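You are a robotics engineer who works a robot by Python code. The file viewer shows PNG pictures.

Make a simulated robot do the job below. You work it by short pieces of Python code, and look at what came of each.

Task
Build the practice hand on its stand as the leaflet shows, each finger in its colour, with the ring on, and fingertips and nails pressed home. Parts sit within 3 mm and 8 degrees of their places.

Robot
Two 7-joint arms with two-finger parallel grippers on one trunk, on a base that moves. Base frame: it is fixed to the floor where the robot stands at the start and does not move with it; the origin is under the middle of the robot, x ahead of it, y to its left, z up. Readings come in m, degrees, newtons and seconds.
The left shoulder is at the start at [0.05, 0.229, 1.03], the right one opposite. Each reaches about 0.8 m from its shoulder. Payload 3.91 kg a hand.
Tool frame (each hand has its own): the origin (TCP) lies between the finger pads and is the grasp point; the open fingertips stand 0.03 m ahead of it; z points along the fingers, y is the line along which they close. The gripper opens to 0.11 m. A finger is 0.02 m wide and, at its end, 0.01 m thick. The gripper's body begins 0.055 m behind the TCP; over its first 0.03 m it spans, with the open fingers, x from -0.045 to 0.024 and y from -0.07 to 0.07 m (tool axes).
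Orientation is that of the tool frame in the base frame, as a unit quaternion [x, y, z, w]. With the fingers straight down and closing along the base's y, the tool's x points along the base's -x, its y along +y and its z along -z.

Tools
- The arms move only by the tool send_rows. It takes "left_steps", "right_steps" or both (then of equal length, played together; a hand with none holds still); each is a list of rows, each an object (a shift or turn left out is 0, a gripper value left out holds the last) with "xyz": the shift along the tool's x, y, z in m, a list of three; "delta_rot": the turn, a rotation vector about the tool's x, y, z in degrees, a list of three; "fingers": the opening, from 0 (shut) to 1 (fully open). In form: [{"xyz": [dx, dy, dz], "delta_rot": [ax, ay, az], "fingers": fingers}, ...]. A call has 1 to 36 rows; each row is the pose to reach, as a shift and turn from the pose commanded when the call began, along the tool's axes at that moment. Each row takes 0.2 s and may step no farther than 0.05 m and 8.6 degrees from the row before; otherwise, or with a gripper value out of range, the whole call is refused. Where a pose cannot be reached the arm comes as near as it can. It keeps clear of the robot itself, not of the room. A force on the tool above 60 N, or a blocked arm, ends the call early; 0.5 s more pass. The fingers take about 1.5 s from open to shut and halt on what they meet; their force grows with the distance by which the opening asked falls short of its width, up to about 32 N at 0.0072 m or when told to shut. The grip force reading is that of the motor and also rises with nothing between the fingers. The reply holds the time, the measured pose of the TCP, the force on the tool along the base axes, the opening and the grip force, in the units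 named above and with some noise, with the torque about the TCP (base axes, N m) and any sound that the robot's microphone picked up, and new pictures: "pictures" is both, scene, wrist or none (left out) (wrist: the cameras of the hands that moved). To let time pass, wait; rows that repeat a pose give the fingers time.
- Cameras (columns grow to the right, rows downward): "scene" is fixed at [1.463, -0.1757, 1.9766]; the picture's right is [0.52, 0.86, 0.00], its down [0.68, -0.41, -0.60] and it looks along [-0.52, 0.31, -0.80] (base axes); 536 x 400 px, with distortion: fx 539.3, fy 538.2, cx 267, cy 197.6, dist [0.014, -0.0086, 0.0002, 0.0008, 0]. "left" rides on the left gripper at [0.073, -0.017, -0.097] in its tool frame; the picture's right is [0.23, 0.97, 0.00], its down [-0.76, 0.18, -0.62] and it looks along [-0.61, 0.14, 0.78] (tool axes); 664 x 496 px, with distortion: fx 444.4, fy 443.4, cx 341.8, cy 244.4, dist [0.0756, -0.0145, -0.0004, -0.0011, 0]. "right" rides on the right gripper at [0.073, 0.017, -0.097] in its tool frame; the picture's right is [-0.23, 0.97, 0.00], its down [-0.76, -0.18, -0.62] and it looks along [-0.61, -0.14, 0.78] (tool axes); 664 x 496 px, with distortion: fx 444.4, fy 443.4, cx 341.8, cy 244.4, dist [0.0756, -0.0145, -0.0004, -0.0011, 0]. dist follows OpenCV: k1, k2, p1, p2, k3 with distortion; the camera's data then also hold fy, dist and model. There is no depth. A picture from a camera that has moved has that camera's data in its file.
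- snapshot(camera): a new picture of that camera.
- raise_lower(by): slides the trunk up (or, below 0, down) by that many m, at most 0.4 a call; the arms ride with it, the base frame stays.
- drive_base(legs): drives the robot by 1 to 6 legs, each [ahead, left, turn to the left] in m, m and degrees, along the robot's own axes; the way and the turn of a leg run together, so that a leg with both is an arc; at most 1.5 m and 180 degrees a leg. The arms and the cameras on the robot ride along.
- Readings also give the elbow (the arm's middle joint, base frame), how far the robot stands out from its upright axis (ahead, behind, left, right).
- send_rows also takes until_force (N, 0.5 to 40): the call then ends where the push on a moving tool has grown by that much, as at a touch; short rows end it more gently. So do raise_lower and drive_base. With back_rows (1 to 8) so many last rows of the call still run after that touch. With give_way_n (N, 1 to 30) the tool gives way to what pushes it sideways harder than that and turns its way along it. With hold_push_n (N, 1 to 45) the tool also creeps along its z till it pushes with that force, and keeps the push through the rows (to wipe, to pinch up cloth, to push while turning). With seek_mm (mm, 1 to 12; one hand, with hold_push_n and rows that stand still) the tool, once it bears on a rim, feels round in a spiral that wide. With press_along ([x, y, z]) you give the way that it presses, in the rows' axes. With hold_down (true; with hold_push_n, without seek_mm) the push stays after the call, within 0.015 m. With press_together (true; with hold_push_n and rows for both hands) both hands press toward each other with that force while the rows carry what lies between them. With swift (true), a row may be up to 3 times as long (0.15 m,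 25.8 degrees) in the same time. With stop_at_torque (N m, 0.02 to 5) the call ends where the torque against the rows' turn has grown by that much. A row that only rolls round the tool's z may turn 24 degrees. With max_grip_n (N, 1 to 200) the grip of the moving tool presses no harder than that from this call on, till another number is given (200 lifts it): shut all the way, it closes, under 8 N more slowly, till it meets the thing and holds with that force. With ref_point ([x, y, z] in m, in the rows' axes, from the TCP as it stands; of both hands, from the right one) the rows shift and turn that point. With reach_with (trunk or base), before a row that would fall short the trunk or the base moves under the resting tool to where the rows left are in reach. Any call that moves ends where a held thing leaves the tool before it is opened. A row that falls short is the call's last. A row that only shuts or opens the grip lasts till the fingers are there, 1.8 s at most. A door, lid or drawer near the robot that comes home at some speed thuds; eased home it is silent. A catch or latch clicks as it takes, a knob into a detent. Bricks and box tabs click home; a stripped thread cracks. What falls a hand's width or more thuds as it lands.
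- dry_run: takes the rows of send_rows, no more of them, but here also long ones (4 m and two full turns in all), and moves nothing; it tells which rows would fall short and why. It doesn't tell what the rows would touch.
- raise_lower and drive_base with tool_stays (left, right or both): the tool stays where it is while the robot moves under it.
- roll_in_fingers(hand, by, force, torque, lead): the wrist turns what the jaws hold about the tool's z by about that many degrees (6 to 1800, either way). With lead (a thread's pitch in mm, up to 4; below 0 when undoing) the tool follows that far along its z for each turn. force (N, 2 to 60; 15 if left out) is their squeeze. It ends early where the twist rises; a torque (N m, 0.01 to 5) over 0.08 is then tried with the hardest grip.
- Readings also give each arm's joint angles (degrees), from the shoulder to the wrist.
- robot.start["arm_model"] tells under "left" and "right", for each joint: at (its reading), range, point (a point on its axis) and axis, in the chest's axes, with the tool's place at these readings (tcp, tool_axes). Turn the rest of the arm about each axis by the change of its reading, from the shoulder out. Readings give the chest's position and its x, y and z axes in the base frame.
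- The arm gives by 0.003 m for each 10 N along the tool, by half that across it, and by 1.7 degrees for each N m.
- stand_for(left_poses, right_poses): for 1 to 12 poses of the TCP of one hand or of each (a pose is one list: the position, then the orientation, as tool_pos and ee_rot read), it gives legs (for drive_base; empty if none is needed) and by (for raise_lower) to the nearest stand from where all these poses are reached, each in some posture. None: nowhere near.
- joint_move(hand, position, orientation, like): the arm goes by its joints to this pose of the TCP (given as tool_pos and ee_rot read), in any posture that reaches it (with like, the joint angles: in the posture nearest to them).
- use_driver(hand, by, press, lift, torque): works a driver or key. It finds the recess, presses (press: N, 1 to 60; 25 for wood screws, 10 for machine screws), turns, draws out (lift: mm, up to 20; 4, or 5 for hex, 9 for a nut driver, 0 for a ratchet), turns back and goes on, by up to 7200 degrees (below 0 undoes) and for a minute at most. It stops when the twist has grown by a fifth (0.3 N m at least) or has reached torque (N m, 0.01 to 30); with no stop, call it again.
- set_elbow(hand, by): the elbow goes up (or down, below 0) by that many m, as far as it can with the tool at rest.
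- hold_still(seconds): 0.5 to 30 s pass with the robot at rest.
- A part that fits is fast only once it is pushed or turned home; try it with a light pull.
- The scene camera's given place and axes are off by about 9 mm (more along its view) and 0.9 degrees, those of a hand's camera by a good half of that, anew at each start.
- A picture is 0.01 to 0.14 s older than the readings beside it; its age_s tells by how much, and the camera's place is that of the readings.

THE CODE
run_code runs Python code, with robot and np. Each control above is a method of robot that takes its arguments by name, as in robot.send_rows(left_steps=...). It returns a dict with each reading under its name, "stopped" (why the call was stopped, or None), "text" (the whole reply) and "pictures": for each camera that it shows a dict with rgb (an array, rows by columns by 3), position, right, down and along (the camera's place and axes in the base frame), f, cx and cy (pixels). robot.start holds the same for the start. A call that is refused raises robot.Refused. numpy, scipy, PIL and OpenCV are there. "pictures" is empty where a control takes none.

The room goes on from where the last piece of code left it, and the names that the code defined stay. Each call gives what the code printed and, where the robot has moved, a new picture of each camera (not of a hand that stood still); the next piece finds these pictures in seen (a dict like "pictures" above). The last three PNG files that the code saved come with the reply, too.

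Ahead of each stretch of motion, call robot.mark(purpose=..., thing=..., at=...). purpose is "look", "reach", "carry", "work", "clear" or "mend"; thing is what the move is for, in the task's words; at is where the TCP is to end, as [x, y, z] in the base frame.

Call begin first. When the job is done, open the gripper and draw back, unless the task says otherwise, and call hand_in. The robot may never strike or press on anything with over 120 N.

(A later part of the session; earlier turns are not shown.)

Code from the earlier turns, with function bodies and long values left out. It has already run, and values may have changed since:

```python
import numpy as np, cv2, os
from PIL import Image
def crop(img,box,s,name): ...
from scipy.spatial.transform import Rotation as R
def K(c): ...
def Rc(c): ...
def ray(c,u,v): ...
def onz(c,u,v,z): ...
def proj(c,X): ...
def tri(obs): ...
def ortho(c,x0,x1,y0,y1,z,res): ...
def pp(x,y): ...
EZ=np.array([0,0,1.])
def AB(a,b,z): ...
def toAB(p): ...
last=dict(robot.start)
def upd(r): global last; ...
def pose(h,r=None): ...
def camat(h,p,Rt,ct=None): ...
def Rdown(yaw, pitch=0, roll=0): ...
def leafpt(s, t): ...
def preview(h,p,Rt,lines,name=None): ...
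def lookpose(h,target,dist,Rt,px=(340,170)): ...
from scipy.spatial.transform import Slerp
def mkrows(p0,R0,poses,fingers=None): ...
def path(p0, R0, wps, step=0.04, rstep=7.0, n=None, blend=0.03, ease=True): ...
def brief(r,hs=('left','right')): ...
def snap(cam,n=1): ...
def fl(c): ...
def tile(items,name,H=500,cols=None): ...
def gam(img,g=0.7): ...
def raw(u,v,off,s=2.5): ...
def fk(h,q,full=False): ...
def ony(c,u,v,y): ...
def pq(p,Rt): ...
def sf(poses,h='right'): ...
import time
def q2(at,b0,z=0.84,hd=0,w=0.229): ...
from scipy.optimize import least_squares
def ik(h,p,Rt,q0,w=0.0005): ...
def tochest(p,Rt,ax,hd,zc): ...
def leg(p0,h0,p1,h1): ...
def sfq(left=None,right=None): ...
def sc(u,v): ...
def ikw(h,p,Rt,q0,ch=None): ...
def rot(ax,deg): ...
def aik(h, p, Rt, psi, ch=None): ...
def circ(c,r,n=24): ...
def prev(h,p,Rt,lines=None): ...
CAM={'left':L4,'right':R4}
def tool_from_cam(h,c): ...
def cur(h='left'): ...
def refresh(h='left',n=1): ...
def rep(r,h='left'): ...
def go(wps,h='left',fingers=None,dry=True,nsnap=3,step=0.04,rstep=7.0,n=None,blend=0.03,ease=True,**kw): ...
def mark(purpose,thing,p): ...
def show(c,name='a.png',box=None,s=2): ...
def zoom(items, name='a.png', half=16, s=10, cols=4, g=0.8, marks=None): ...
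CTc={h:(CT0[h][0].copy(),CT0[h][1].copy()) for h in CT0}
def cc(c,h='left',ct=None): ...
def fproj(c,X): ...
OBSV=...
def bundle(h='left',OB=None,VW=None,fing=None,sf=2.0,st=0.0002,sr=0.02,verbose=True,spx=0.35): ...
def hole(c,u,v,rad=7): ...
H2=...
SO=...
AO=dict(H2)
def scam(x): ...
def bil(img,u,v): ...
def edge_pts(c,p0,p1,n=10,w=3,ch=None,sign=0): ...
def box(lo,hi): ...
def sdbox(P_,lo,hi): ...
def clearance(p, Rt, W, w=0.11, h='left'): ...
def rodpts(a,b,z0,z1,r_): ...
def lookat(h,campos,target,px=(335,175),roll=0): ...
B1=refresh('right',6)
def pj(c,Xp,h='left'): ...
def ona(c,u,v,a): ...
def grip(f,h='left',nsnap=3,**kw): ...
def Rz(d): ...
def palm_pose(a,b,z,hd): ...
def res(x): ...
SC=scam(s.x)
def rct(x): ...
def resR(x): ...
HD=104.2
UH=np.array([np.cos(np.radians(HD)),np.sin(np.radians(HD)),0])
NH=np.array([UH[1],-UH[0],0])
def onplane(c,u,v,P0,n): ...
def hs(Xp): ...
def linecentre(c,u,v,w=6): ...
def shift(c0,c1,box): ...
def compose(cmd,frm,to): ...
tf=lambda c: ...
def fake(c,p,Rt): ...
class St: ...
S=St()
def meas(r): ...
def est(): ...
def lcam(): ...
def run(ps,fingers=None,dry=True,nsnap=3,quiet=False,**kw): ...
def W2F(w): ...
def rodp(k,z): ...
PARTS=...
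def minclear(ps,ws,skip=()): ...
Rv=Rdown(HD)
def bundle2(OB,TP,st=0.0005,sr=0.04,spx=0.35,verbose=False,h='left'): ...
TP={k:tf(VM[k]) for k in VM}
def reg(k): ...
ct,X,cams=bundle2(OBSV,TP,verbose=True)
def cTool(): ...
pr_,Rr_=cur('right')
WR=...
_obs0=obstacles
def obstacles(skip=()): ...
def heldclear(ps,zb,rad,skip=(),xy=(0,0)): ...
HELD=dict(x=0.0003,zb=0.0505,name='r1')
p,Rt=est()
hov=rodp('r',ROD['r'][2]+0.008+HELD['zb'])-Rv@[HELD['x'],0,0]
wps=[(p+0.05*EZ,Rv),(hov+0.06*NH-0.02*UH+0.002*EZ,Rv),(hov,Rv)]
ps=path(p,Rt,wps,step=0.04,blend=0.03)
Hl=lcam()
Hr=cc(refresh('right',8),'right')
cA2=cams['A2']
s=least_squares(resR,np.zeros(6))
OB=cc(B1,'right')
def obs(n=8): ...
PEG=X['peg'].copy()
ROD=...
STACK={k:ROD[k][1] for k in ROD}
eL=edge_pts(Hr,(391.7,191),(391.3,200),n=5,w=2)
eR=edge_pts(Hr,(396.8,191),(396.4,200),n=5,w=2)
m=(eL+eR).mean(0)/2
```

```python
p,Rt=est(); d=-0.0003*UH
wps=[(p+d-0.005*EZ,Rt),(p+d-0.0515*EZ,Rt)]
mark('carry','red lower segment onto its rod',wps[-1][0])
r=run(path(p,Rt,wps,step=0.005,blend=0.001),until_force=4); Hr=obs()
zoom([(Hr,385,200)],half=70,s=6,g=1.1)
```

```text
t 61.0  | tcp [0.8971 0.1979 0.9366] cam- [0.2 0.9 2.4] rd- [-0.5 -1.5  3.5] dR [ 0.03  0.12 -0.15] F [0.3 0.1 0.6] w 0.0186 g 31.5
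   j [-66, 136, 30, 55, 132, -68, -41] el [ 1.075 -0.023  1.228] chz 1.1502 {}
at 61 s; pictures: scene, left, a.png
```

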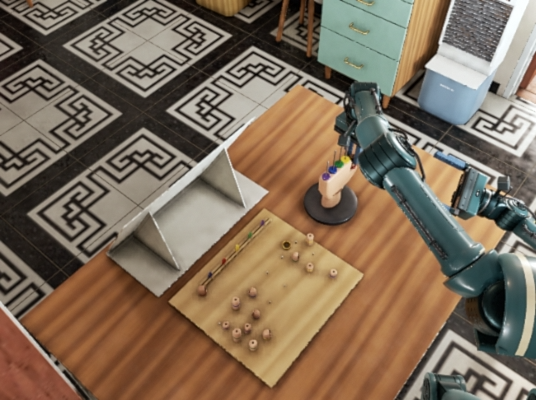

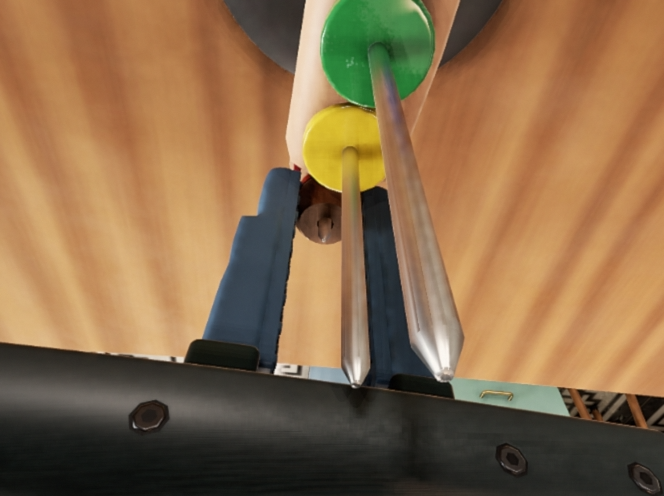

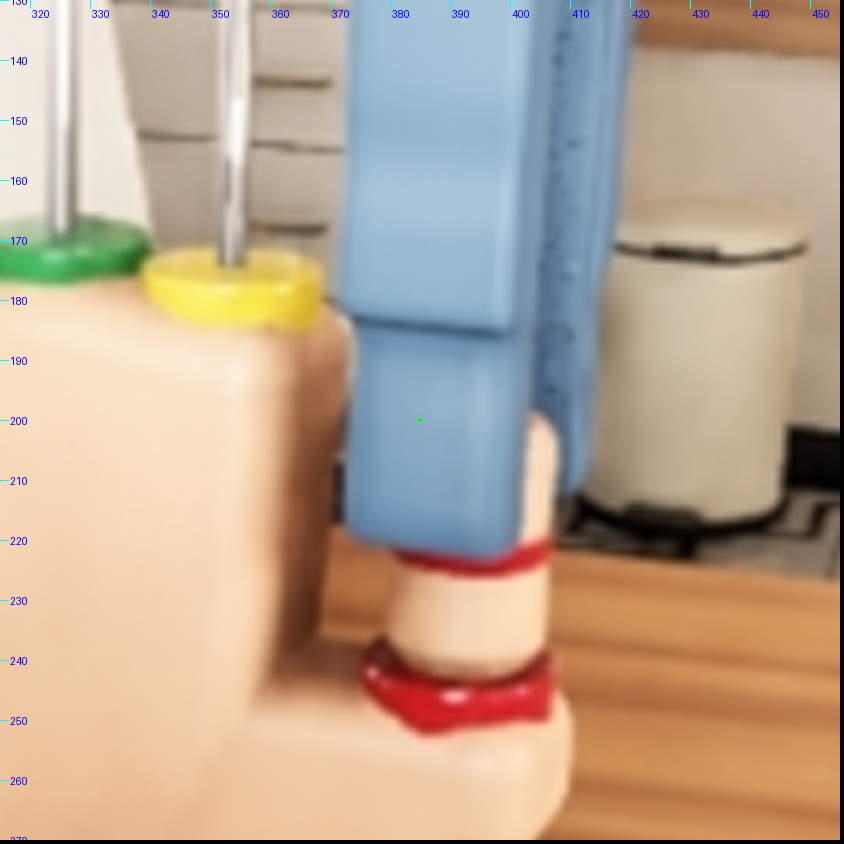

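```python
S.p=S.p+0.0013*EZ; S.P=S.P+np.eye(3)*0.0003**2
def release(thing,ztip,w=0.032):
    p,Rt=est(); q=p.copy(); q[2]=ztip+0.03
    mark('clear',thing,q); ps=[(p,Rt)]+path(p,Rt,[(q,Rt)],step=0.035)
    return run(ps,fingers=W2F(w),quiet=True)
def plen(p,wps): return sum(np.linalg.norm(a_-b_) for a_,b_ in zip([p]+[w[0] for w in wps[:-1]],[w[0] for w in wps]))
def interpR(p,R0_,pts,R1):
    # spread the turn over the way up to the last but one point
    L=np.cumsum([np.linalg.norm(a_-b_) for a_,b_ in zip([p]+pts[:-1],pts)]); sl=Slerp([0,1],R.from_matrix([R0_,R1]))
    return [(q,sl(min(1,l/L[-1])).as_matrix()) for q,l in zip(pts,L)]
def plan_reach(name,Rg,overlap,wopen,xoff=0.0,hov=0.022):
    a,b,z=PARTS[name]; tgt=AB(a,b,z-overlap+0.03)-Rg@[xoff,0,0]; top=tgt+(overlap+hov)*EZ; p,Rt=est(); best=None
    for dn in (0.0,0.03,0.06,0.09):
        for dz in (0,0.02,0.04,0.06):
            for du in (-0.02,-0.06,-0.11):
              for up in (0.0,0.04):
                pts=[p+dn*NH+du*UH+dz*EZ,top+up*EZ]
                wps=interpR(p,Rt,pts,Rg)+[(tgt+0.6*overlap*EZ,Rg)]; L=plen(p,wps)+0.001*up
                if best and L>=best[0]: continue
                ps=path(p,Rt,wps,step=0.01,rstep=3,blend=0.03,ease=False); k=[i for i,q in enumerate(ps) if q[0][2]-0.03>z+0.008 and np.linalg.norm(q[0]-p)>0.004]
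                c=minclear([ps[i] for i in k],wopen)
                c0=minclear([(p,Rt)],wopen)
                if (c>=np.minimum(c0-1,12)).all() and (minclear([ps[i] for i in k if np.linalg.norm(ps[i][0]-p)>0.04],wopen,skip=(name,))>=12).all(): best=(L,wps,c)
    wps=best[1]; ps=path(p,Rt,wps[:-1]+[(tgt,Rg)],step=0.04,blend=0.03)
    # slow last stretch
    far=[q for q in ps if np.linalg.norm(q[0]-tgt)>overlap+0.018]; ps=far+[(tgt+h_*EZ,Rg) for h_ in(overlap+0.006,overlap*0.45,0)] if np.linalg.norm(far[-1][0]-tgt-(overlap+0.006)*EZ)<0.048 else ps
    print('reach',name,'rows',len(ps),'clear',best[2],'at grasp',minclear([(tgt,Rg)],wopen,skip=(name,)),'lateral off of last far row',np.linalg.norm((far[-1][0]-tgt)[:2]).round(4))
    return ps,tgt
def held_seg(name,L,rad=15):
    G=cTool(); zt_=S.p[2]-PARTS[name][2]; uv=fproj(G,[0,0,zt_])[0]; huv=hole(G,*uv,rad=rad); huv=hole(G,*huv,rad=rad); o,d=ray(G,*huv); q=o+d*(zt_-o[2])/d[2]
    print('hole in tool',q*1000); HELD.update(x=q[0],y=q[1],zt=zt_,zb=zt_+L,name=name,uv=huv); return G
r=release('red lower segment',ROD['r'][2]+0.012); STACK['r']=0.923; Hr=obs(4)
ps,tgt=plan_reach('y1',Rv,0.017,0.032)
for q in ps: print(toAB(q[0]))
zoom([(Hr,385,200)],half=70,s=6,g=1.1)
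```

```text
t 62.4  | tcp [0.8971 0.1979 0.9738] cam- [ 0.1 -0.2 -0.8] rd- [-0.7  0.   0.1] dR [ 0.12  0.15 -0.01] F [-0.2 -0.2  0.3] w 0.0327 g 0.1
Traceback (most recent call last):
  File "code64", line 34, in <module>
    ps,tgt=plan_reach('y1',Rv,0.017,0.032)
           ~~~~~~~~~~^^^^^^^^^^^^^^^^^^^^^
  File "code64", line 25, in plan_reach
    wps=best[1]; ps=path(p,Rt,wps[:-1]+[(tgt,Rg)],step=0.04,blend=0.03)
        ~~~~^^^
TypeError: 'NoneType' object is not subscriptable
at 62 s; pictures: scene, left
```

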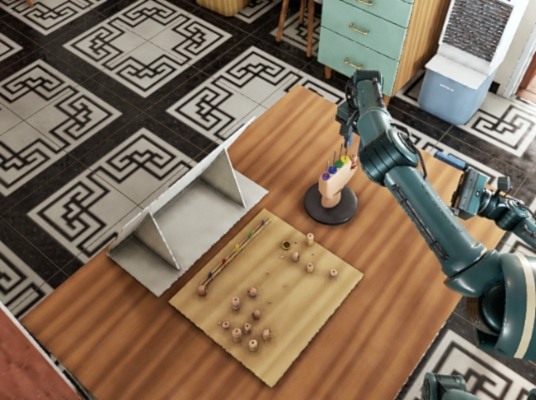

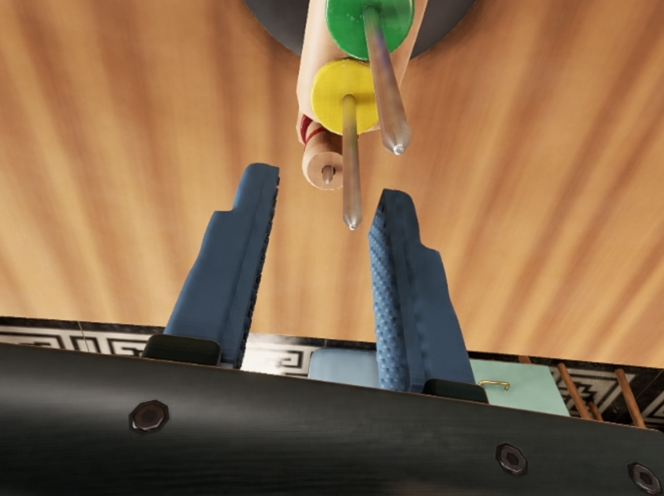

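```python
def thin(W):
    keep=[0]
    for i in range(1,len(W)):
        j=keep[-1]; last_of_run=(i==len(W)-1) or np.linalg.norm(W[i+1,:2]-W[i,:2])>1e-6
        if np.linalg.norm(W[i,:3]-W[j,:3])>max(0.004,0.5*W[i,3]) or last_of_run: keep.append(i)
    return W[keep]
def clr_all(ps,W,w,held=None):
    Pp=np.array([q[0] for q in ps]); Rr=np.array([q[1] for q in ps]); Q=np.einsum('pnk,pkj->pnj',W[None,:,:3]-Pp[:,None,:],Rr); r_=W[None,:,3]
    def sb(Q,lo,hi): return np.linalg.norm(np.maximum(np.maximum(np.array(lo)-Q,Q-np.array(hi)),0),axis=2)
    Qa=Q.copy(); Qa[...,1]=np.abs(Qa[...,1])
    d=np.minimum.reduce([sb(Qa,(-.01,w/2,-.055),(.01,w/2+.014,.03)),sb(Q,(-.045,-.07,-.085),(.024,.07,-.055)),sb(Q,(-.045,-.07,-.14),(.04,.07,-.085)),sb(Q,(.04,-.035,-.135),(.105,.003,-.088)),np.linalg.norm(Q-[0,0,-.19],axis=2)-0.06])
    if held: d=np.minimum(d,sb(Q,(-held[1],-held[1],0),(held[1],held[1],held[0])))
    return (d-r_).min(1)
def plan(p,Rt,p1,R1,w,held=None,skip=(),margin=0.015,seed=0,turn=(0.0,1.0),pre=None,post=None):
    # short two-via path from p to p1 that keeps the margin (less near its ends)
    W=thin(obstacles(skip)); rng=np.random.default_rng(seed); sl=Slerp([0,1],R.from_matrix([Rt,R1]))
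    c0,c1=clr_all([(p,Rt),(p1,R1)],W,w,held)
    def mk(x): 
        pts=[p+(p1-p)/3+x[:3],p+2*(p1-p)/3+x[3:],p1]; L=np.cumsum([np.linalg.norm(a_-b_) for a_,b_ in zip([p]+pts[:-1],pts)])
        return [(q,sl(float(np.clip((l/L[-1]-turn[0])/(turn[1]-turn[0]),0,1))).as_matrix()) for q,l in zip(pts,L)],L[-1]
    def cost(x):
        wps,L=mk(x); ps=path(p,Rt,wps,step=0.012,rstep=6,blend=0.04,ease=False); c=clr_all(ps,W,w,held); Pp=np.array([q[0] for q in ps])
        need=np.minimum(margin,np.minimum(c0-0.001+0.12*np.linalg.norm(Pp-p,axis=1),c1-0.001+0.12*np.linalg.norm(Pp-p1,axis=1)))
        v=np.maximum(need-c,0); return L+30*v.max()+3*v.sum(),v.max()
    cands=[np.zeros(6)]+[np.r_[a_*NH+b_*EZ+(p-p1)*k1,c_*NH+d_*EZ+(p1-p)*k2] for a_ in(0,0.06) for b_ in(0.03,0.07) for c_ in(0,0.05) for d_ in(0.03,0.07) for k1,k2 in((0,0),(0.25,0),(0,0.25))]
    sc=[cost(x) for x in cands]; i=int(np.argmin([s_[0] for s_ in sc])); x,f=cands[i],sc[i]
    for it in range(260):
        if f[1]==0 and not x.any(): break
        y=x+rng.normal(size=6)*0.025*(0.985**it+0.08)*(rng.random(6)<0.6); g=cost(y)
        if g[0]<f[0]: x,f=y,g
    wps,L=mk(x); print('plan length %.3f (straight %.3f) violation %.1f mm, ends %.0f %.0f'%(L,np.linalg.norm(p1-p),f[1]*1000,c0*1000,c1*1000)); return wps
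def plan_reach(name,Rg,overlap,wopen,xoff=0.0,hov=0.022,**kw):
    a,b,z=PARTS[name]; tgt=AB(a,b,z-overlap+0.03)-Rg@[xoff,0,0]; top=tgt+(overlap+hov)*EZ; p,Rt=est()
    wps=plan(p,Rt,top+0.012*EZ,Rg,wopen,**kw)
    ps=path(p,Rt,wps+[(top-0.012*EZ,Rg)],step=0.04,blend=0.03)+[(tgt+h_*EZ,Rg) for h_ in(overlap*0.5,0)]
    W=obstacles((name,)); print('reach',name,'rows',len(ps),'clear mm',(clr_all(ps,W,wopen)*1000).round(0))
    return ps,tgt
t0=time.time(); ps,tgt=plan_reach('y1',Rv,0.017,0.032); print(time.time()-t0)
for q in ps: print(toAB(q[0]))
Hr=obs(4); zoom([(Hr,385,200)],half=70,s=6,g=1.1)
```

```text
plan length 0.295 (straight 0.231) violation 0.0 mm, ends 19 35
reach y1 rows 12 clear mm [18. 15. 18. 18. 19. 21. 19. 40. 46. 44. 36. 31.]
3.7040393352508545
[0.9135 0.1942 0.9799]
[0.9392 0.1806 0.9886]
[0.9426 0.148  0.9862]
[0.9424 0.1124 0.982 ]
[0.9421 0.077  0.9774]
[0.9398 0.0472 0.9628]
[0.9353 0.0241 0.9366]
[0.9305 0.0016 0.909 ]
[ 0.927  -0.0148  0.8793]
[ 0.927  -0.0148  0.8649]
[ 0.927  -0.0148  0.8464]
[ 0.927  -0.0148  0.8379]
at 62 s; pictures: a.png
```

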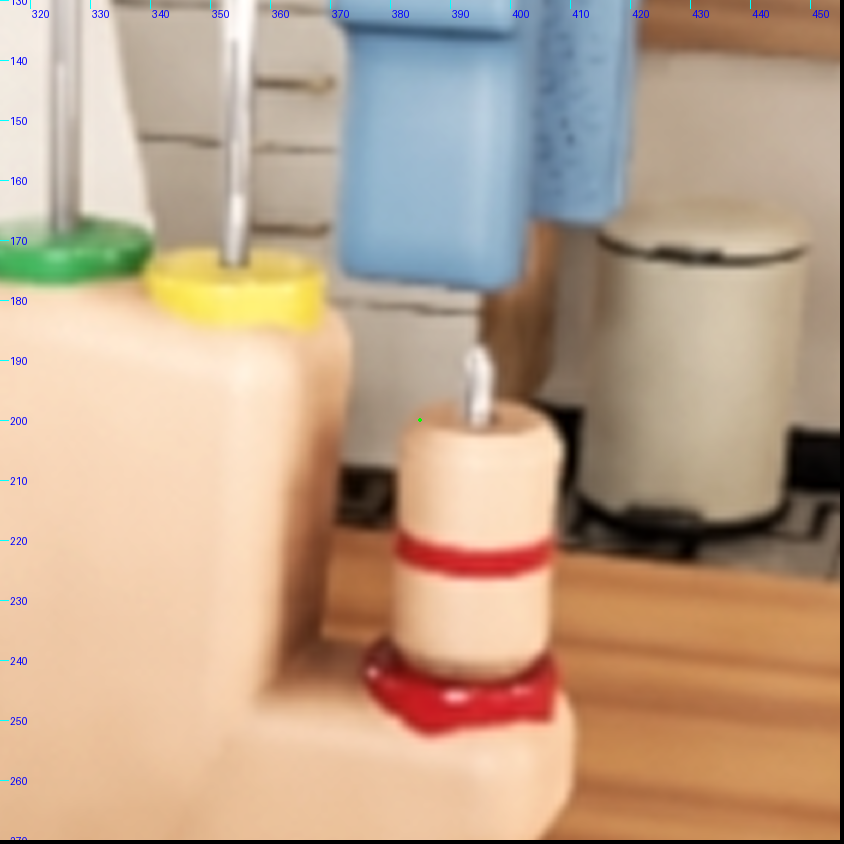

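```python
def pick_seg(name,thing,L,yaw=None,overlap=0.017,wopen=0.032):
    Rg=Rdown(HD if yaw is None else yaw); ps,tgt=plan_reach(name,Rg,overlap,wopen,margin=0.028)
    mark('reach',thing,tgt); r=run(ps+[ps[-1]],fingers=[W2F(wopen)]*len(ps)+[0],nsnap=4)
    G=held_seg(name,L); zoom([(G,330,215,[HELD['uv']])],half=80,s=4); return G
G=pick_seg('y1','yellow lower segment',0.0355)
```

```text
plan length 0.350 (straight 0.231) violation 0.0 mm, ends 19 35
reach y1 rows 13 clear mm [22. 27. 27. 29. 30. 34. 37. 28. 43. 46. 44. 36. 31.]
t 65.9  | tcp [ 0.927  -0.0149  0.8378] cam- [ 0.4 -0.  -0.8] rd- [-0.3 -0.8 -0.4] dR [ 0.02  0.08 -0.06] F [ 0.3 -0.3  0.9] w 0.0168 g 31.5
   j [-8, 86, -10, 89, 86, -72, -36] el [ 1.085 -0.251  1.124] chz 1.1524 {}
hole in tool [ 0.6698 -0.1081 12.8514]
at 66 s; pictures: scene, left, a.png
```

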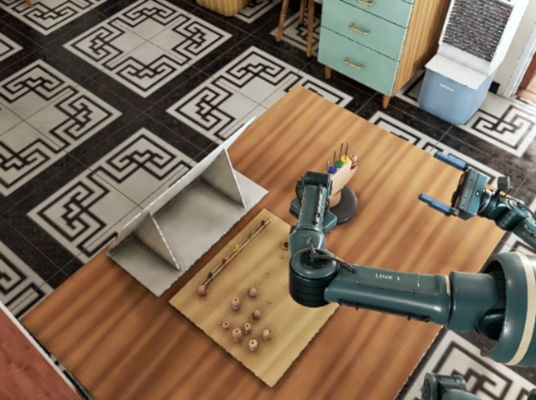

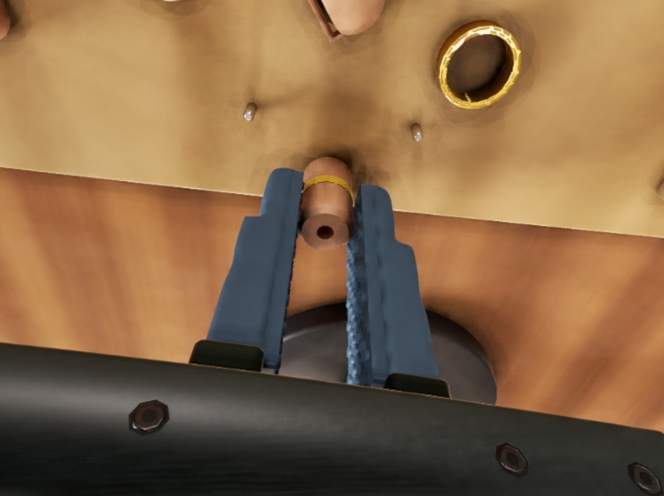

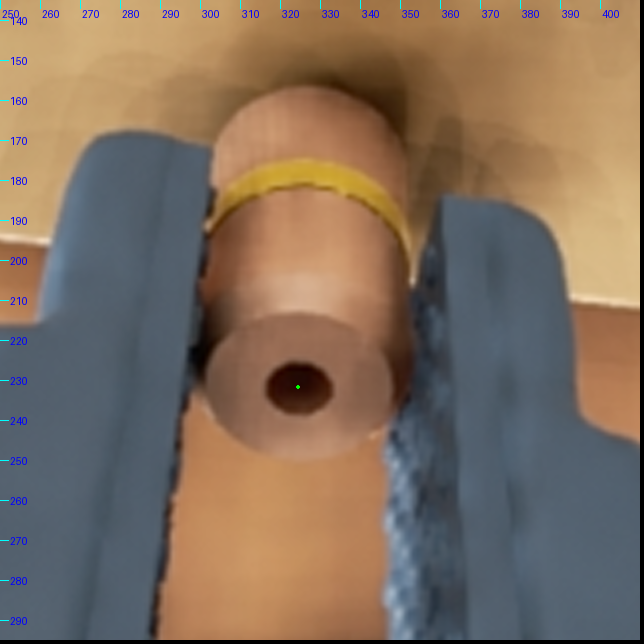

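```python
def circw(c,r_,n=40): t=np.linspace(0,2*np.pi,n); return c+r_*(np.outer(np.cos(t),UH)+np.outer(np.sin(t),NH))
def axis_pt(zt): return S.p+S.R@np.array([HELD['x'],0,zt])
def hover_view(k,rad,zrod=None):
    global Hl,Hr
    Hl=lcam(); Hr=obs(6); zrod=zrod or ROD[k][2]
    pts=[fproj(Hl,rodp(j,ROD[j][2]))[0] for j in ROD]+[fproj(Hl,rodp(j,STACK[j]))[0] for j in ROD]
    c=fproj(Hl,rodp(k,STACK[k]))[0]
    Ls=[fproj(Hl,np.array([rodp(k,STACK[k])+s_*0.0017*NH,rodp(k,zrod-0.003)+s_*0.0017*NH])) for s_ in(-1,1)]
    zoom([(Hl,340,max(c[1]+40,100),pts,Ls)],half=100,s=4,g=0.9)
    side=np.cross(EZ,rodp(k,0)-OB['position']); side[2]=0; side/=np.linalg.norm(side)
    b=axis_pt(HELD['zb']); Ls=[fproj(OB,np.array([rodp(k,zrod+0.003)+s_*rad*side,rodp(k,zrod+0.03)+s_*rad*side])) for s_ in(-1,1)]
    c=fproj(OB,rodp(k,zrod))[0]
    zoom([(Hr,c[0],max(c[1]-12,30),[c,fproj(OB,b)[0]],Ls)],name='b.png',half=30,s=10,g=1.3)
    # part's edges in the observer, by colour
    out=[]
    for s_ in(-1,1):
        q=fproj(OB,np.array([axis_pt(HELD['zb']-0.004)+s_*rad*side,axis_pt(max(HELD['zb']-0.011,0.032))+s_*rad*side]))
        e=edge_pts(Hr,q[0],q[1],n=6,w=3.5,ch=(1,0,-1)); out.append(np.array([hs(onplane(OB,*x,PEG,NH))[0] for x in e])*1000)
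    print('edges u',out[0].round(1),out[1].round(1),'=> part-rod along u %.2f mm'%((np.median(out[0])+np.median(out[1]))/2-ROD[k][0]*1000),'| model part-rod',((hs(b)-hs(rodp(k,zrod)))*1000).round(2))
def carry(k,thing,rad,gap=0.008,lift=0.035,Rp=None,zrod=None,**kw):
    Rp=Rv if Rp is None else Rp; zrod=zrod or ROD[k][2]
    PARTS.pop(HELD['name'],None); p,Rt=est(); hov=rodp(k,zrod+gap+HELD['zb'])-Rp@[HELD['x'],0,0]; w=last['left_gripper_width']
    wps=[(p+lift*EZ,Rt)]+plan(p+lift*EZ,Rt,hov+0.012*EZ,Rp,w,held=(HELD['zb'],rad),margin=0.025,**kw)+[(hov,Rp)]
    ps=[(p+0.006*EZ,Rt)]+path(p+0.006*EZ,Rt,wps,step=0.04,blend=0.03); print('rows',len(ps),'clear',(clr_all(ps,obstacles(),w,(HELD['zb'],rad))*1000).round(0))
    mark('carry',thing,hov); r=run(ps,nsnap=4); hover_view(k,rad,zrod); return r
r=carry('y','yellow lower segment',0.0093)
```

```text
plan length 0.317 (straight 0.270) violation 0.0 mm, ends 44 14
rows 12 clear [35. 41. 43. 30. 32. 41. 29. 26. 23. 21. 14.  6.]
t 68.7  | tcp [0.8938 0.1658 1.0583] cam- [-0.4  1.3 -1.3] rd- [-1.6 -1.1 -0.8] dR [ 0.08  0.15 -0.02] F [0.2 0.2 0. ] w 0.0168 g 31.4
   j [-50, 133, 30, 58, 127, -82, -42] el [ 1.081 -0.067  1.276] chz 1.1503 {}
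edges u [48.4 45.4 46.2 46.2 46.2 45.9] [28.4 28.  28.  28.3 28.8 28.6] => part-rod along u 0.68 mm | model part-rod [ 0.   -0.2   7.79]
at 69 s; pictures: scene, left, a.png, b.png
```

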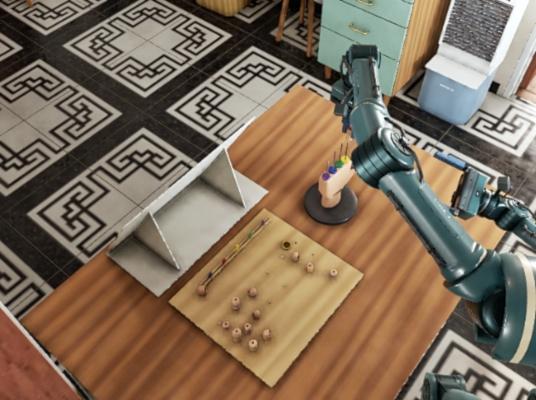

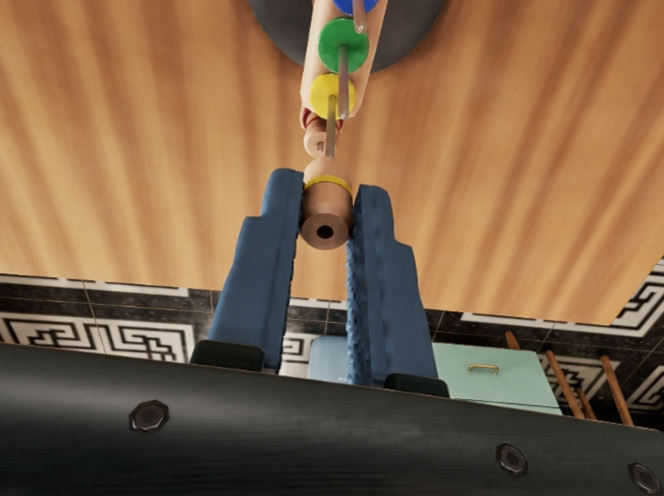

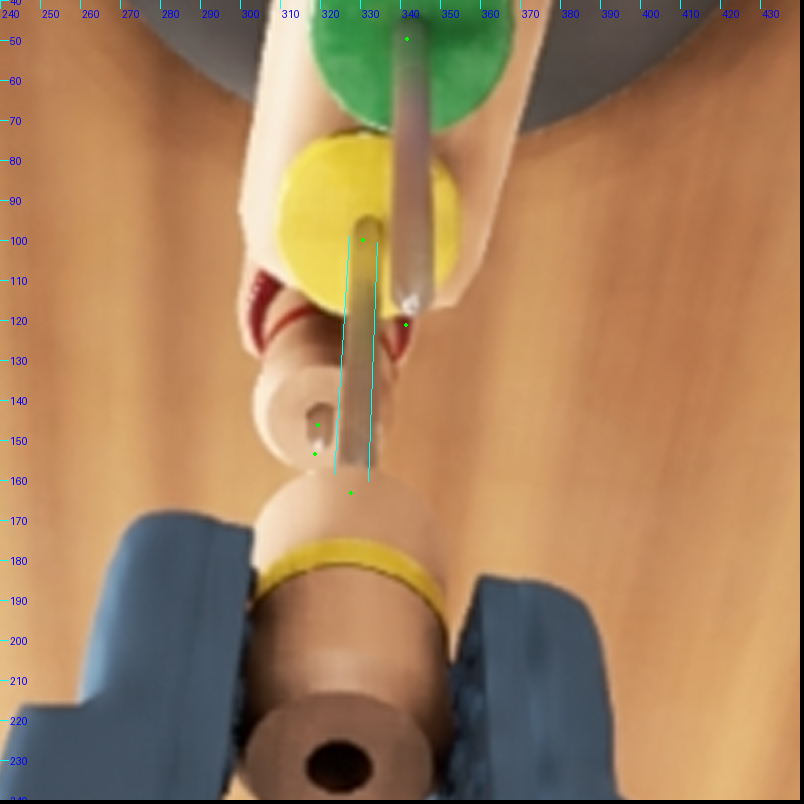

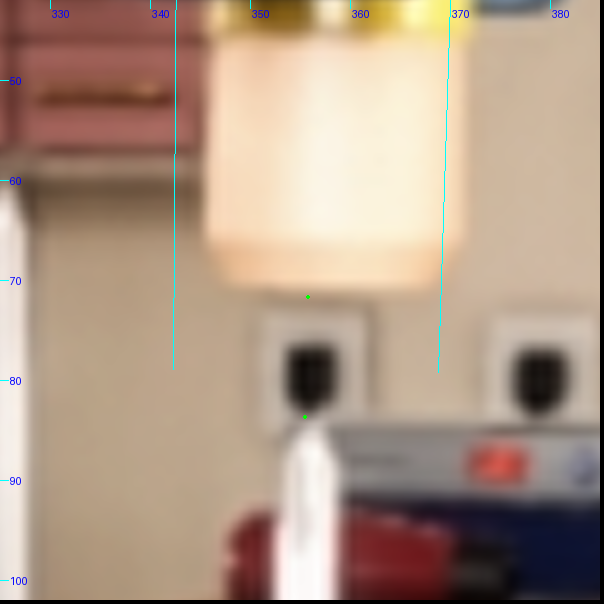

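```python
def solve_off(k,lobs,puv,vb=None,ruv=None,zrod=None):
    # true tool = S.p+d ; part's x in the tool free within 0.7 mm
    Rt=tf(CAM['left'])[1]; zrod=zrod or ROD[k][2]; du=0
    if ruv is not None: du=hs(onplane(OB,*ruv,PEG,NH))[0]-ROD[k][0]
    def f(x):
        d=x[:3]*1e-3; c=camat('left',S.p+d,Rt,CTc['left']); out=[(fproj(c,Xp)[0]-uv)/0.7 for Xp,uv in lobs]
        b=S.p+d+Rt@np.array([HELD['x']+x[3]*1e-3,0,HELD['zb']+x[4]*1e-3])
        q=fproj(OB,np.array([b,b+0.02*EZ])+du*UH); out.append([(np.interp(puv[1],q[::-1,1],q[::-1,0])-puv[0])/0.3])
        if vb is not None: out.append([(q[0,1]-vb)/0.7])
        return np.concatenate(out+[x[:3]/1.5,[x[3]/0.6,x[4]/1.0]])
    s=least_squares(f,np.zeros(5)); x=s.x; b=S.p+x[:3]*1e-3+Rt@np.array([HELD['x']+x[3]*1e-3,0,HELD['zb']+x[4]*1e-3]); e=b-rodp(k,zrod)
    print('tool err u,n,z',np.array([x[:3]@UH,x[:3]@NH,x[2]]).round(2),'dx,dzb',x[3:].round(2),'part-rod u,n,z',(np.array([e@UH,e@NH,e[2]])*1000).round(2),'res',s.fun.round(1),'du',round(du*1000,2))
    return e
def thread(k,e,thing,over=0.001,force=4,zrod=None):
    p,Rt=est(); zrod=zrod or ROD[k][2]; d=-np.array([e[0],e[1],0]); drop=e[2]+zrod-STACK[k]+over
    wps=[(p+d-min(0.004,e[2]*0.5)*EZ,Rt),(p+d-drop*EZ,Rt)]
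    mark('carry',thing,wps[-1][0]); ps=[wps[0]]+path(*wps[0],[wps[1]],step=0.005,ease=False)
    r=run(ps,until_force=force); print('dropped %.1f of %.1f mm'%((p[2]-S.p[2])*1000,drop*1000)); return r
e=solve_off('y',[(rodp('y',STACK['y']),(332.2,97)),(rodp('g',ROD['g'][2]),(342.6,116)),(rodp('g',STACK['g']),(342.4,46.5)),(rodp('r',ROD['r'][2]),(319.5,151.5))],(358.7,60),70.3,ruv=(355.9,88))
r=thread('y',e,'yellow lower segment onto its rod'); Hr=obs(4); zoom([(Hr,340,140)],half=70,s=5,g=1.1)
```

```text
tool err u,n,z [1.31 0.12 0.69] dx,dzb [-0.15 -0.17] part-rod u,n,z [ 1.57 -0.19  8.65] res [-0.7 -0.2  0.3  0.9  0.2 -0.4  0.  -0.8 -0.1  0.1 -0.1  0.9  0.5 -0.3
 -0.2] du 0.37
t 72.0  | tcp [0.8938 0.1642 0.9848] cam- [1.2 0.2 0.2] rd- [-1.3 -0.1  1.7] dR [0.04 0.12 0.06] F [0.1 0.6 1.3] w 0.0168 g 32.7
   j [-57, 130, 30, 61, 126, -73, -40] el [ 1.075 -0.061  1.248] chz 1.1503 {}
dropped 73.5 of 73.6 mm
at 72 s; pictures: scene, left, a.png
```

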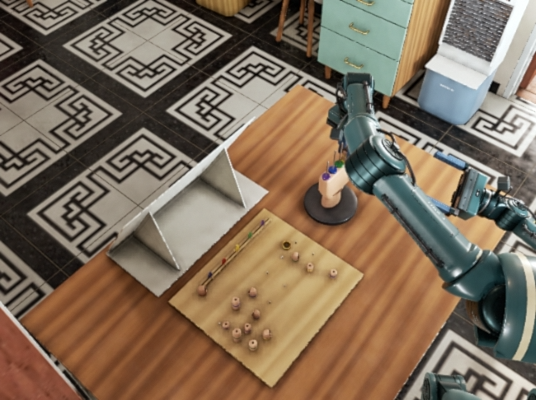

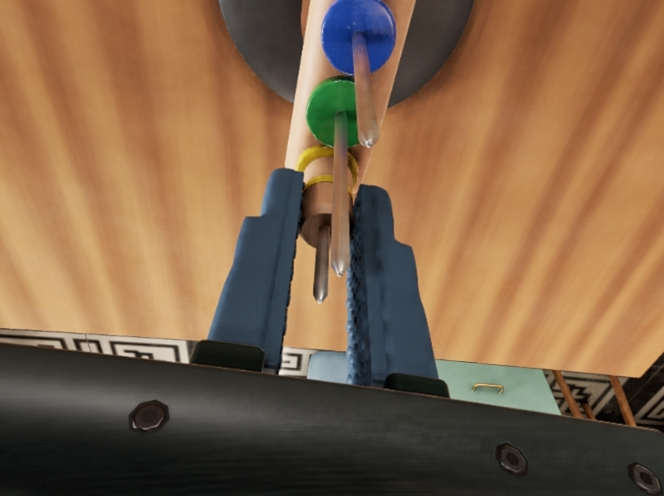

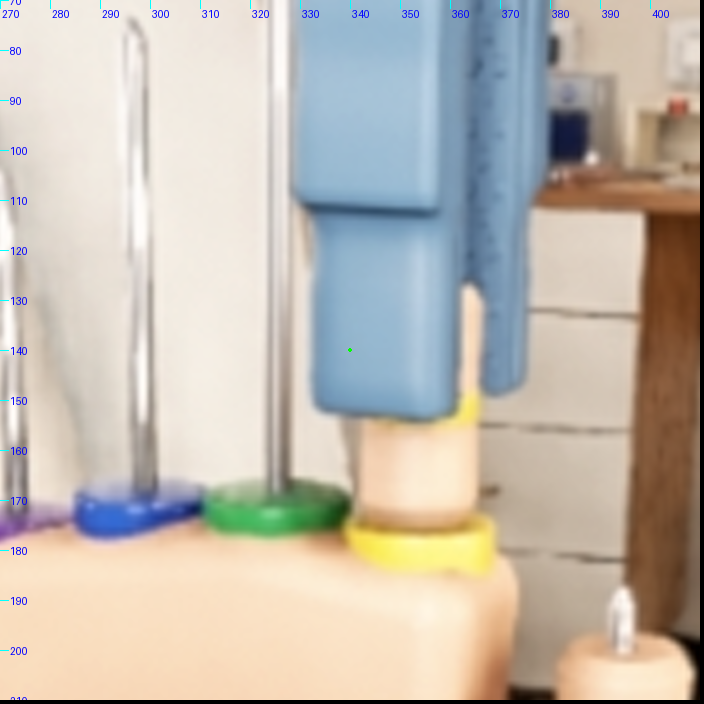

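```python
r=release('yellow lower segment',ROD['y'][2]+0.012); STACK['y']=0.9382+0.0355
def yawscan(name,overlap,wopen,ys=range(-90,91,15)):
    a,b,z=PARTS[name]; W=obstacles((name,)); print(name,{dy:int(1000*clr_all([(AB(a,b,z-overlap+0.03),Rdown(HD+dy))],W,wopen)[0]) for dy in ys})
yawscan('g1',0.017,0.030); yawscan('g1',0.014,0.030); yawscan('b1',0.017,0.03)
Hr=obs(4); zoom([(Hr,340,140)],half=70,s=5,g=1.1)
```

```text
t 73.4  | tcp [0.8938 0.1642 1.0442] cam- [ 1.9  0.  -0.1] rd- [-0.6 -0.1  1. ] dR [ 0.05  0.22 -0.02] F [-0.3  0.1  0. ] w 0.0319 g 0.1
g1 {-90: -4, -75: -4, -60: -1, -45: 3, -30: 7, -15: 4, 0: 2, 15: 3, 30: 2, 45: 0, 60: -3, 75: -4, 90: -4}
g1 {-90: -1, -75: -1, -60: 0, -45: 4, -30: 8, -15: 6, 0: 4, 15: 5, 30: 4, 45: 2, 60: -1, 75: -1, 90: -1}
b1 {-90: 11, -75: 10, -60: 13, -45: 16, -30: 18, -15: 16, 0: 15, 15: 16, 30: 15, 45: 13, 60: 9, 75: 11, 90: 11}
at 73 s; pictures: scene, left, a.png
```

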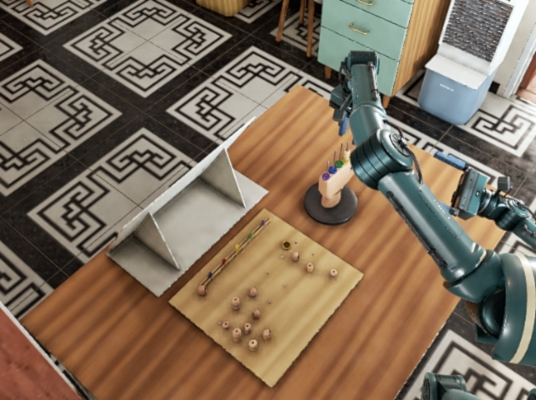

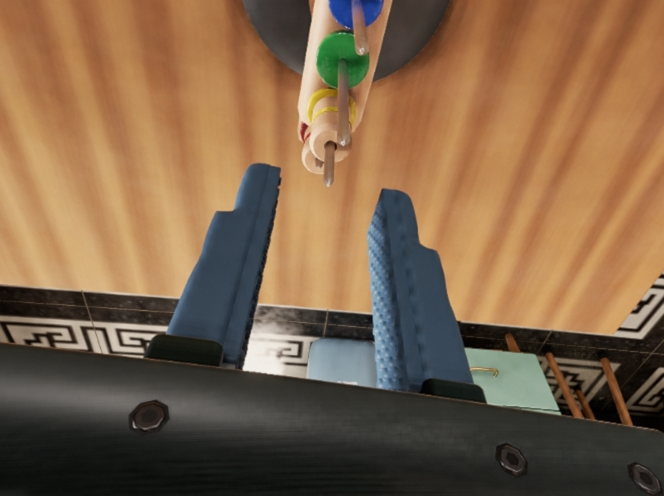

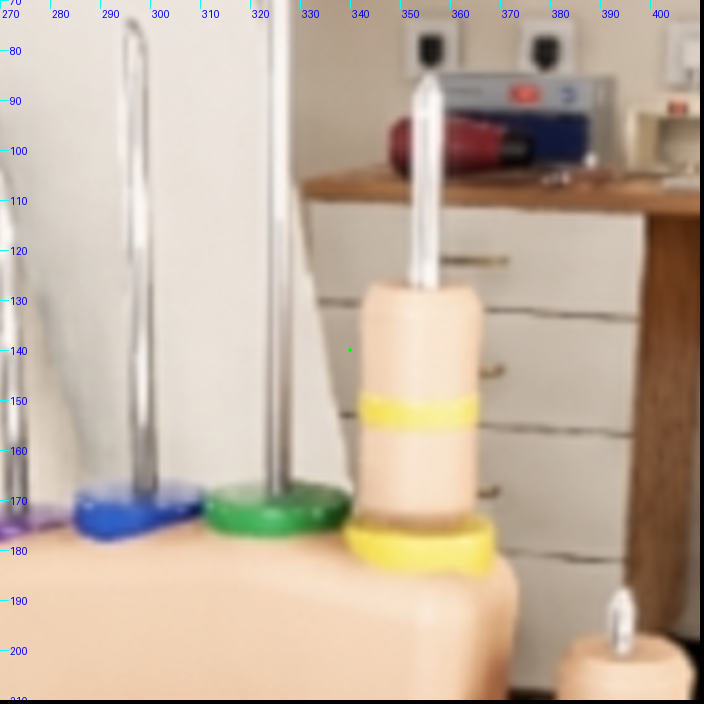

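```python
def to_hover(name,thing,Rg,wopen,h=0.025,**kw):
    a,b,z=PARTS[name]; top=AB(a,b,z+h+0.03); p,Rt=est()
    wps=plan(p,Rt,top,Rg,wopen,margin=0.028,**kw); ps=path(p,Rt,wps,step=0.04,blend=0.03)
    print('rows',len(ps),'clear',(clr_all(ps,obstacles(),wopen)*1000).round(0))
    mark('reach',thing,top); return run(ps,fingers=W2F(wopen),nsnap=5)
Rg=Rdown(HD-30); r=to_hover('g1','green lower segment',Rg,0.031); reg('A10'); A10=lcam()
im=A10['rgb'].copy()
for n in PARTS:
    q=fproj(A10,AB(*PARTS[n]))[0]
    if 0<q[0]<664 and 0<q[1]<400: print(n,q.round(1))
show(A10)
```

```text
plan length 0.569 (straight 0.519) violation 0.0 mm, ends 18 27
rows 16 clear [ 21.  35.  30.  34.  45.  72. 101. 114. 132. 124. 111.  88.  71.  51.
  30.  27.]
t 77.2  | tcp [ 0.9575 -0.3262  0.8864] cam- [ 0.6  0.7 -0.6] rd- [ 0.  -0.3 -1.2] dR [ 0.34  0.03 -0.03] F [ 0.4  0.1 -0.4] w 0.0319 g 0.1
   j [-52, 43, 78, 88, 63, -103, -114] el [ 1.247 -0.368  1.018] chz 1.1517 {}
g1 [328.  166.1]
b1 [502.6 225.4]
p1 [344.6 208.1]
g2 [251.8 193.3]
p2 [420.3 116.2]
tb [491.2 291.2]
tp [388.2 265.1]
ty [277.7 262.3]
at 77 s; pictures: scene, left, a.png
```

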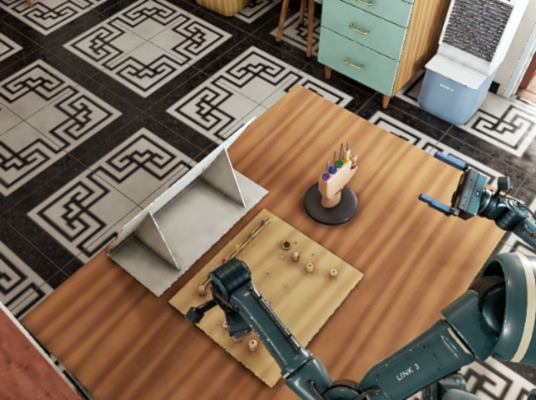

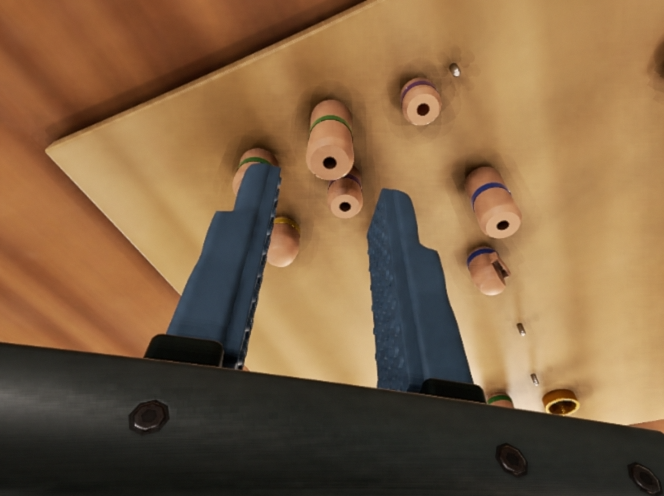

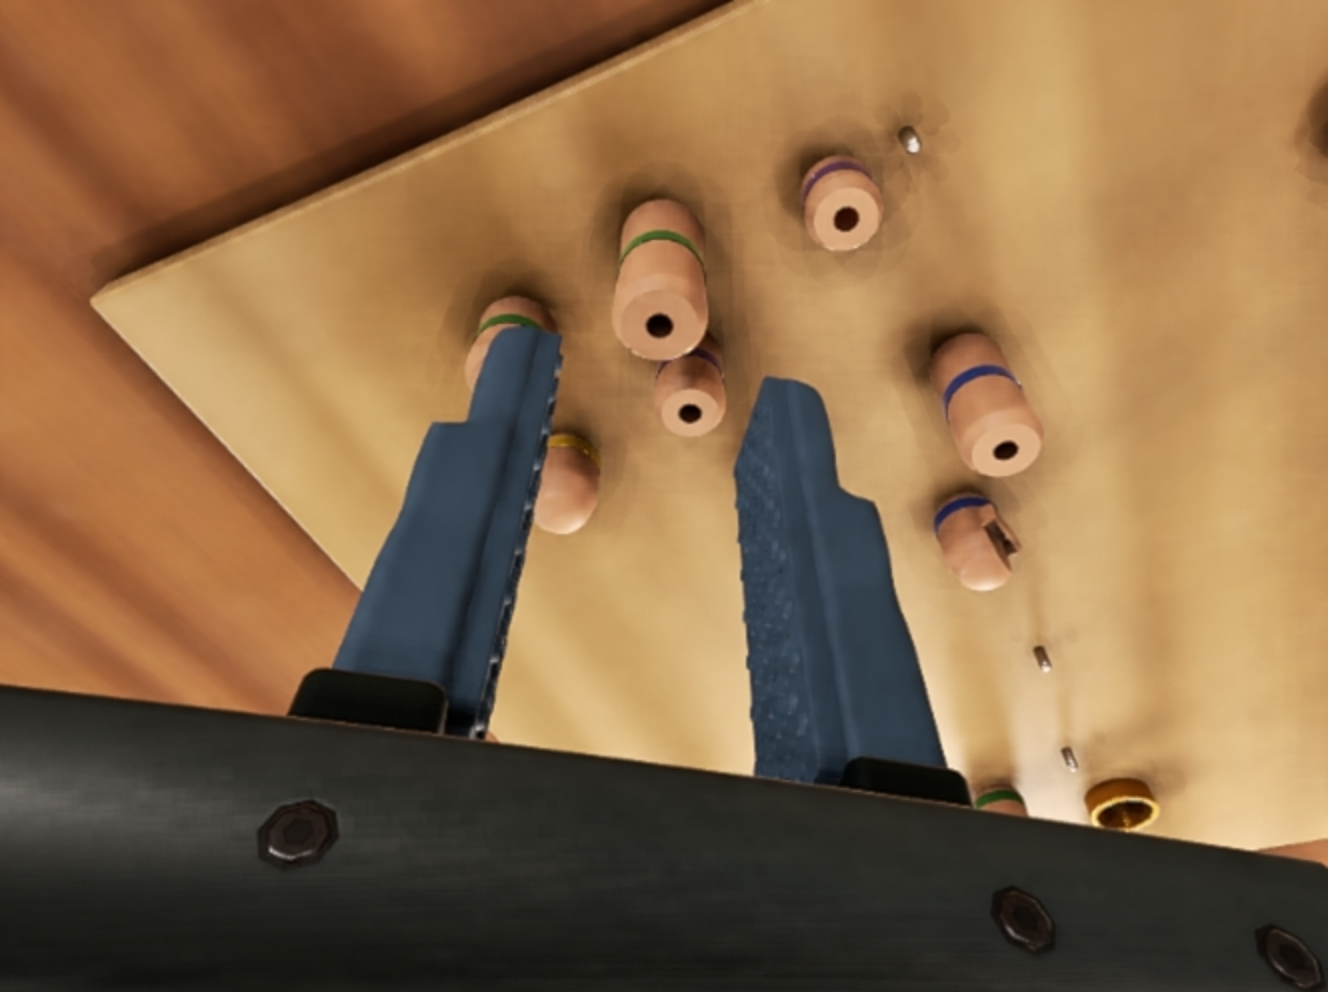

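```python
OBSV['g1']=[('A2',*H2['g1']),('A10',*hole(A10,329,162,11))]
OBSV['p1'].append(('A10',*hole(A10,345,206,9))); OBSV['p2'].append(('A10',*hole(A10,423,109,10))); OBSV['b1'].append(('A10',*hole(A10,503,225,10)))
ct,X,cams=bundle2(OBSV,TP); CTc['left']=ct
for n in('g1','p1','p2','b1','b2','y2'): PARTS[n]=toAB(X[n]); print(n,PARTS[n])
print('A10 tool shift',toAB(cams['A10']['position']-lcam()['position'])*1000, 'peg',toAB(X['peg']),'tray',toAB(X['trayc']))
def descend_grip(name,thing,Rg,overlap,xoff=0.0,corr=np.zeros(3),**kw):
    a,b,z=PARTS[name]; tgt=AB(a,b,z-overlap+0.03)-Rg@[xoff,0,0]-corr
    ps=[(tgt+h_*EZ,Rg) for h_ in((S.p[2]-tgt[2])*0.75,overlap*0.75,overlap*0.25,0)]
    print('clear',(clr_all(ps,obstacles((name,)),last['left_gripper_width'])*1000).round(0))
    mark('reach',thing,tgt); return run(ps+[ps[-1]],fingers=[None]*len(ps)+[0],nsnap=4,**kw)
r=descend_grip('g1','green lower segment',Rg,0.016)
G=held_seg('g1',PARTS['g1'][2]-0.789); zoom([(G,330,215,[HELD['uv']])],half=80,s=4)
```

```text
dt [9.11 4.05 0.72] [0.43 0.19 0.51] dr [-0.082 -0.319  0.247] [0.103 0.059 0.066] fing [ 0.11  0.86 -0.32] [0.15 0.15 0.61] cost 26.9 dof 79
g1 [ 0.9565 -0.3272  0.8314]
p1 [ 0.9622 -0.2978  0.8175]
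p2 [ 0.918  -0.3225  0.8064]
b1 [ 0.901  -0.2692  0.8275]
b2 [ 1.0293 -0.0551  0.8128]
y2 [ 0.9738 -0.0766  0.8096]
A10 tool shift [ 0.0815  0.2517 -0.2835] peg [0.8905 0.1286 0.8231] tray [ 0.7655 -0.0029  0.7894]
clear [31. 15. 10.  9.]
t 79.1  | tcp [ 0.9564 -0.3271  0.8454] cam- [-0.5  1.5  0.2] rd- [-0.3  0.5 -0.8] dR [ 0.36 -0.02  0.08] F [-0.9 -0.  -1.1] w 0.0169 g 32.1
   j [-50, 42, 72, 85, 61, -97, -115] el [ 1.25  -0.363  1.008] chz 1.1517 {}
hole in tool [-0.082  -0.1072 13.9648]
at 79 s; pictures: scene, left, a.png
```

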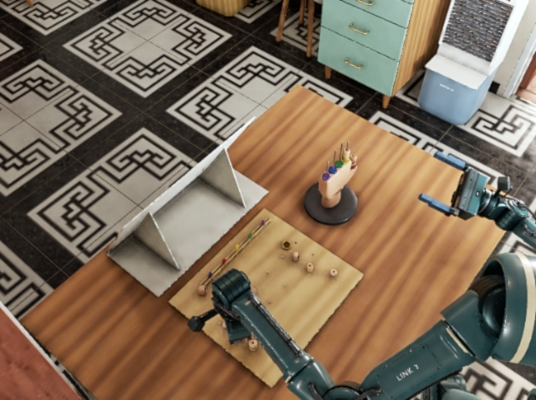

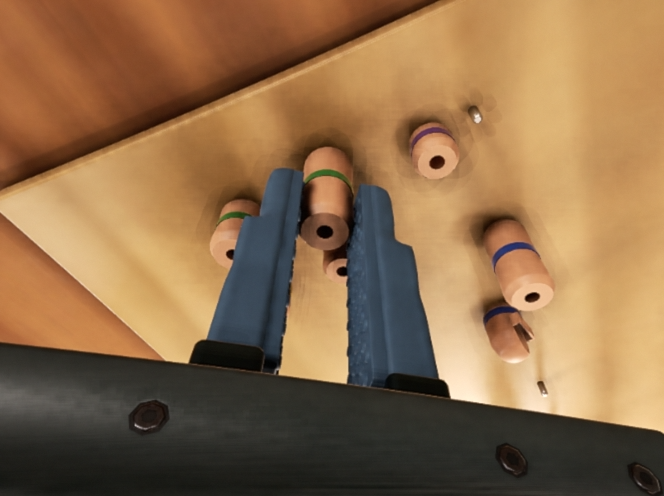

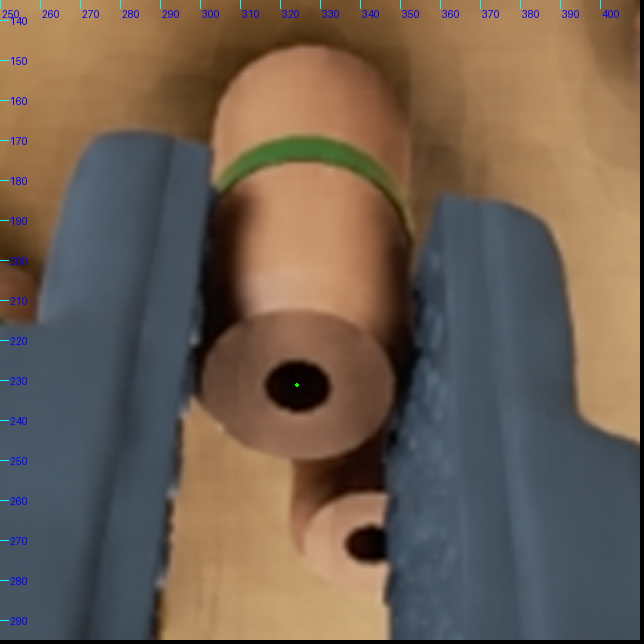

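```python
def hover_view(k,rad,zrod=None):
    global Hl,Hr
    Hl=lcam(); Hr=obs(6); zrod=zrod or ROD[k][2]
    pts=[fproj(Hl,rodp(j,ROD[j][2]))[0] for j in ROD]+[fproj(Hl,rodp(j,STACK[j]))[0] for j in ROD]
    print('pred tips',{j:q.round(1).tolist() for j,q in zip(ROD,pts[:5]) if 0<q[1]<400},'\npred bases',{j:q.round(1).tolist() for j,q in zip(ROD,pts[5:]) if 0<q[1]<400})
    c=fproj(Hl,rodp(k,STACK[k]))[0]
    Ls=[fproj(Hl,np.array([rodp(k,STACK[k])+s_*0.0017*NH,rodp(k,zrod-0.003)+s_*0.0017*NH])) for s_ in(-1,1)]
    zoom([(Hl,335,max(c[1]+10,75),pts,Ls)],half=75,s=6,g=0.9)
    side=np.cross(EZ,rodp(k,0)-OB['position']); side[2]=0; side/=np.linalg.norm(side)
    b=axis_pt(HELD['zb']); Ls=[fproj(OB,np.array([rodp(k,zrod+0.003)+s_*rad*side,rodp(k,zrod+0.03)+s_*rad*side])) for s_ in(-1,1)]
    c=fproj(OB,rodp(k,zrod))[0]
    zoom([(Hr,c[0],max(c[1]-8,25),[c,fproj(OB,b)[0]],Ls)],name='b.png',half=25,s=12,g=1.5)
    print('observer: rod tip pred',c.round(1),'part bottom pred',fproj(OB,b)[0].round(1))
r=carry('g','green lower segment',0.0093,lift=0.045)
```

```text
plan length 0.518 (straight 0.515) violation 0.0 mm, ends 21 18
rows 17 clear [  8.   9.  24.  43.  59.  79. 102. 121. 126. 130. 115.  84.  53.  35.
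  23.  18.   6.]
t 82.9  | tcp [0.8916 0.1409 1.082 ] cam- [-1.2 -1.5 -0.1] rd- [-1.2 -2.5  0.2] dR [ 0.3   0.15 -0.23] F [-0.6 -0.4 -0.1] w 0.0169 g 32.0
   j [-54, 123, 51, 60, 110, -93, -38] el [ 1.069 -0.102  1.248] chz 1.149 {}
pred tips {'p': [355.3, 2.7], 'b': [341.3, 87.1], 'g': [328.2, 154.9], 'y': [318.7, 185.3], 'r': [313.6, 170.4]} 
pred bases {'b': [341.7, 35.6], 'g': [331.9, 84.9], 'y': [321.0, 155.7], 'r': [314.3, 163.6]}
observer: rod tip pred [324.7  59.5] part bottom pred [324.4  46.9]
at 83 s; pictures: scene, left, a.png, b.png
```

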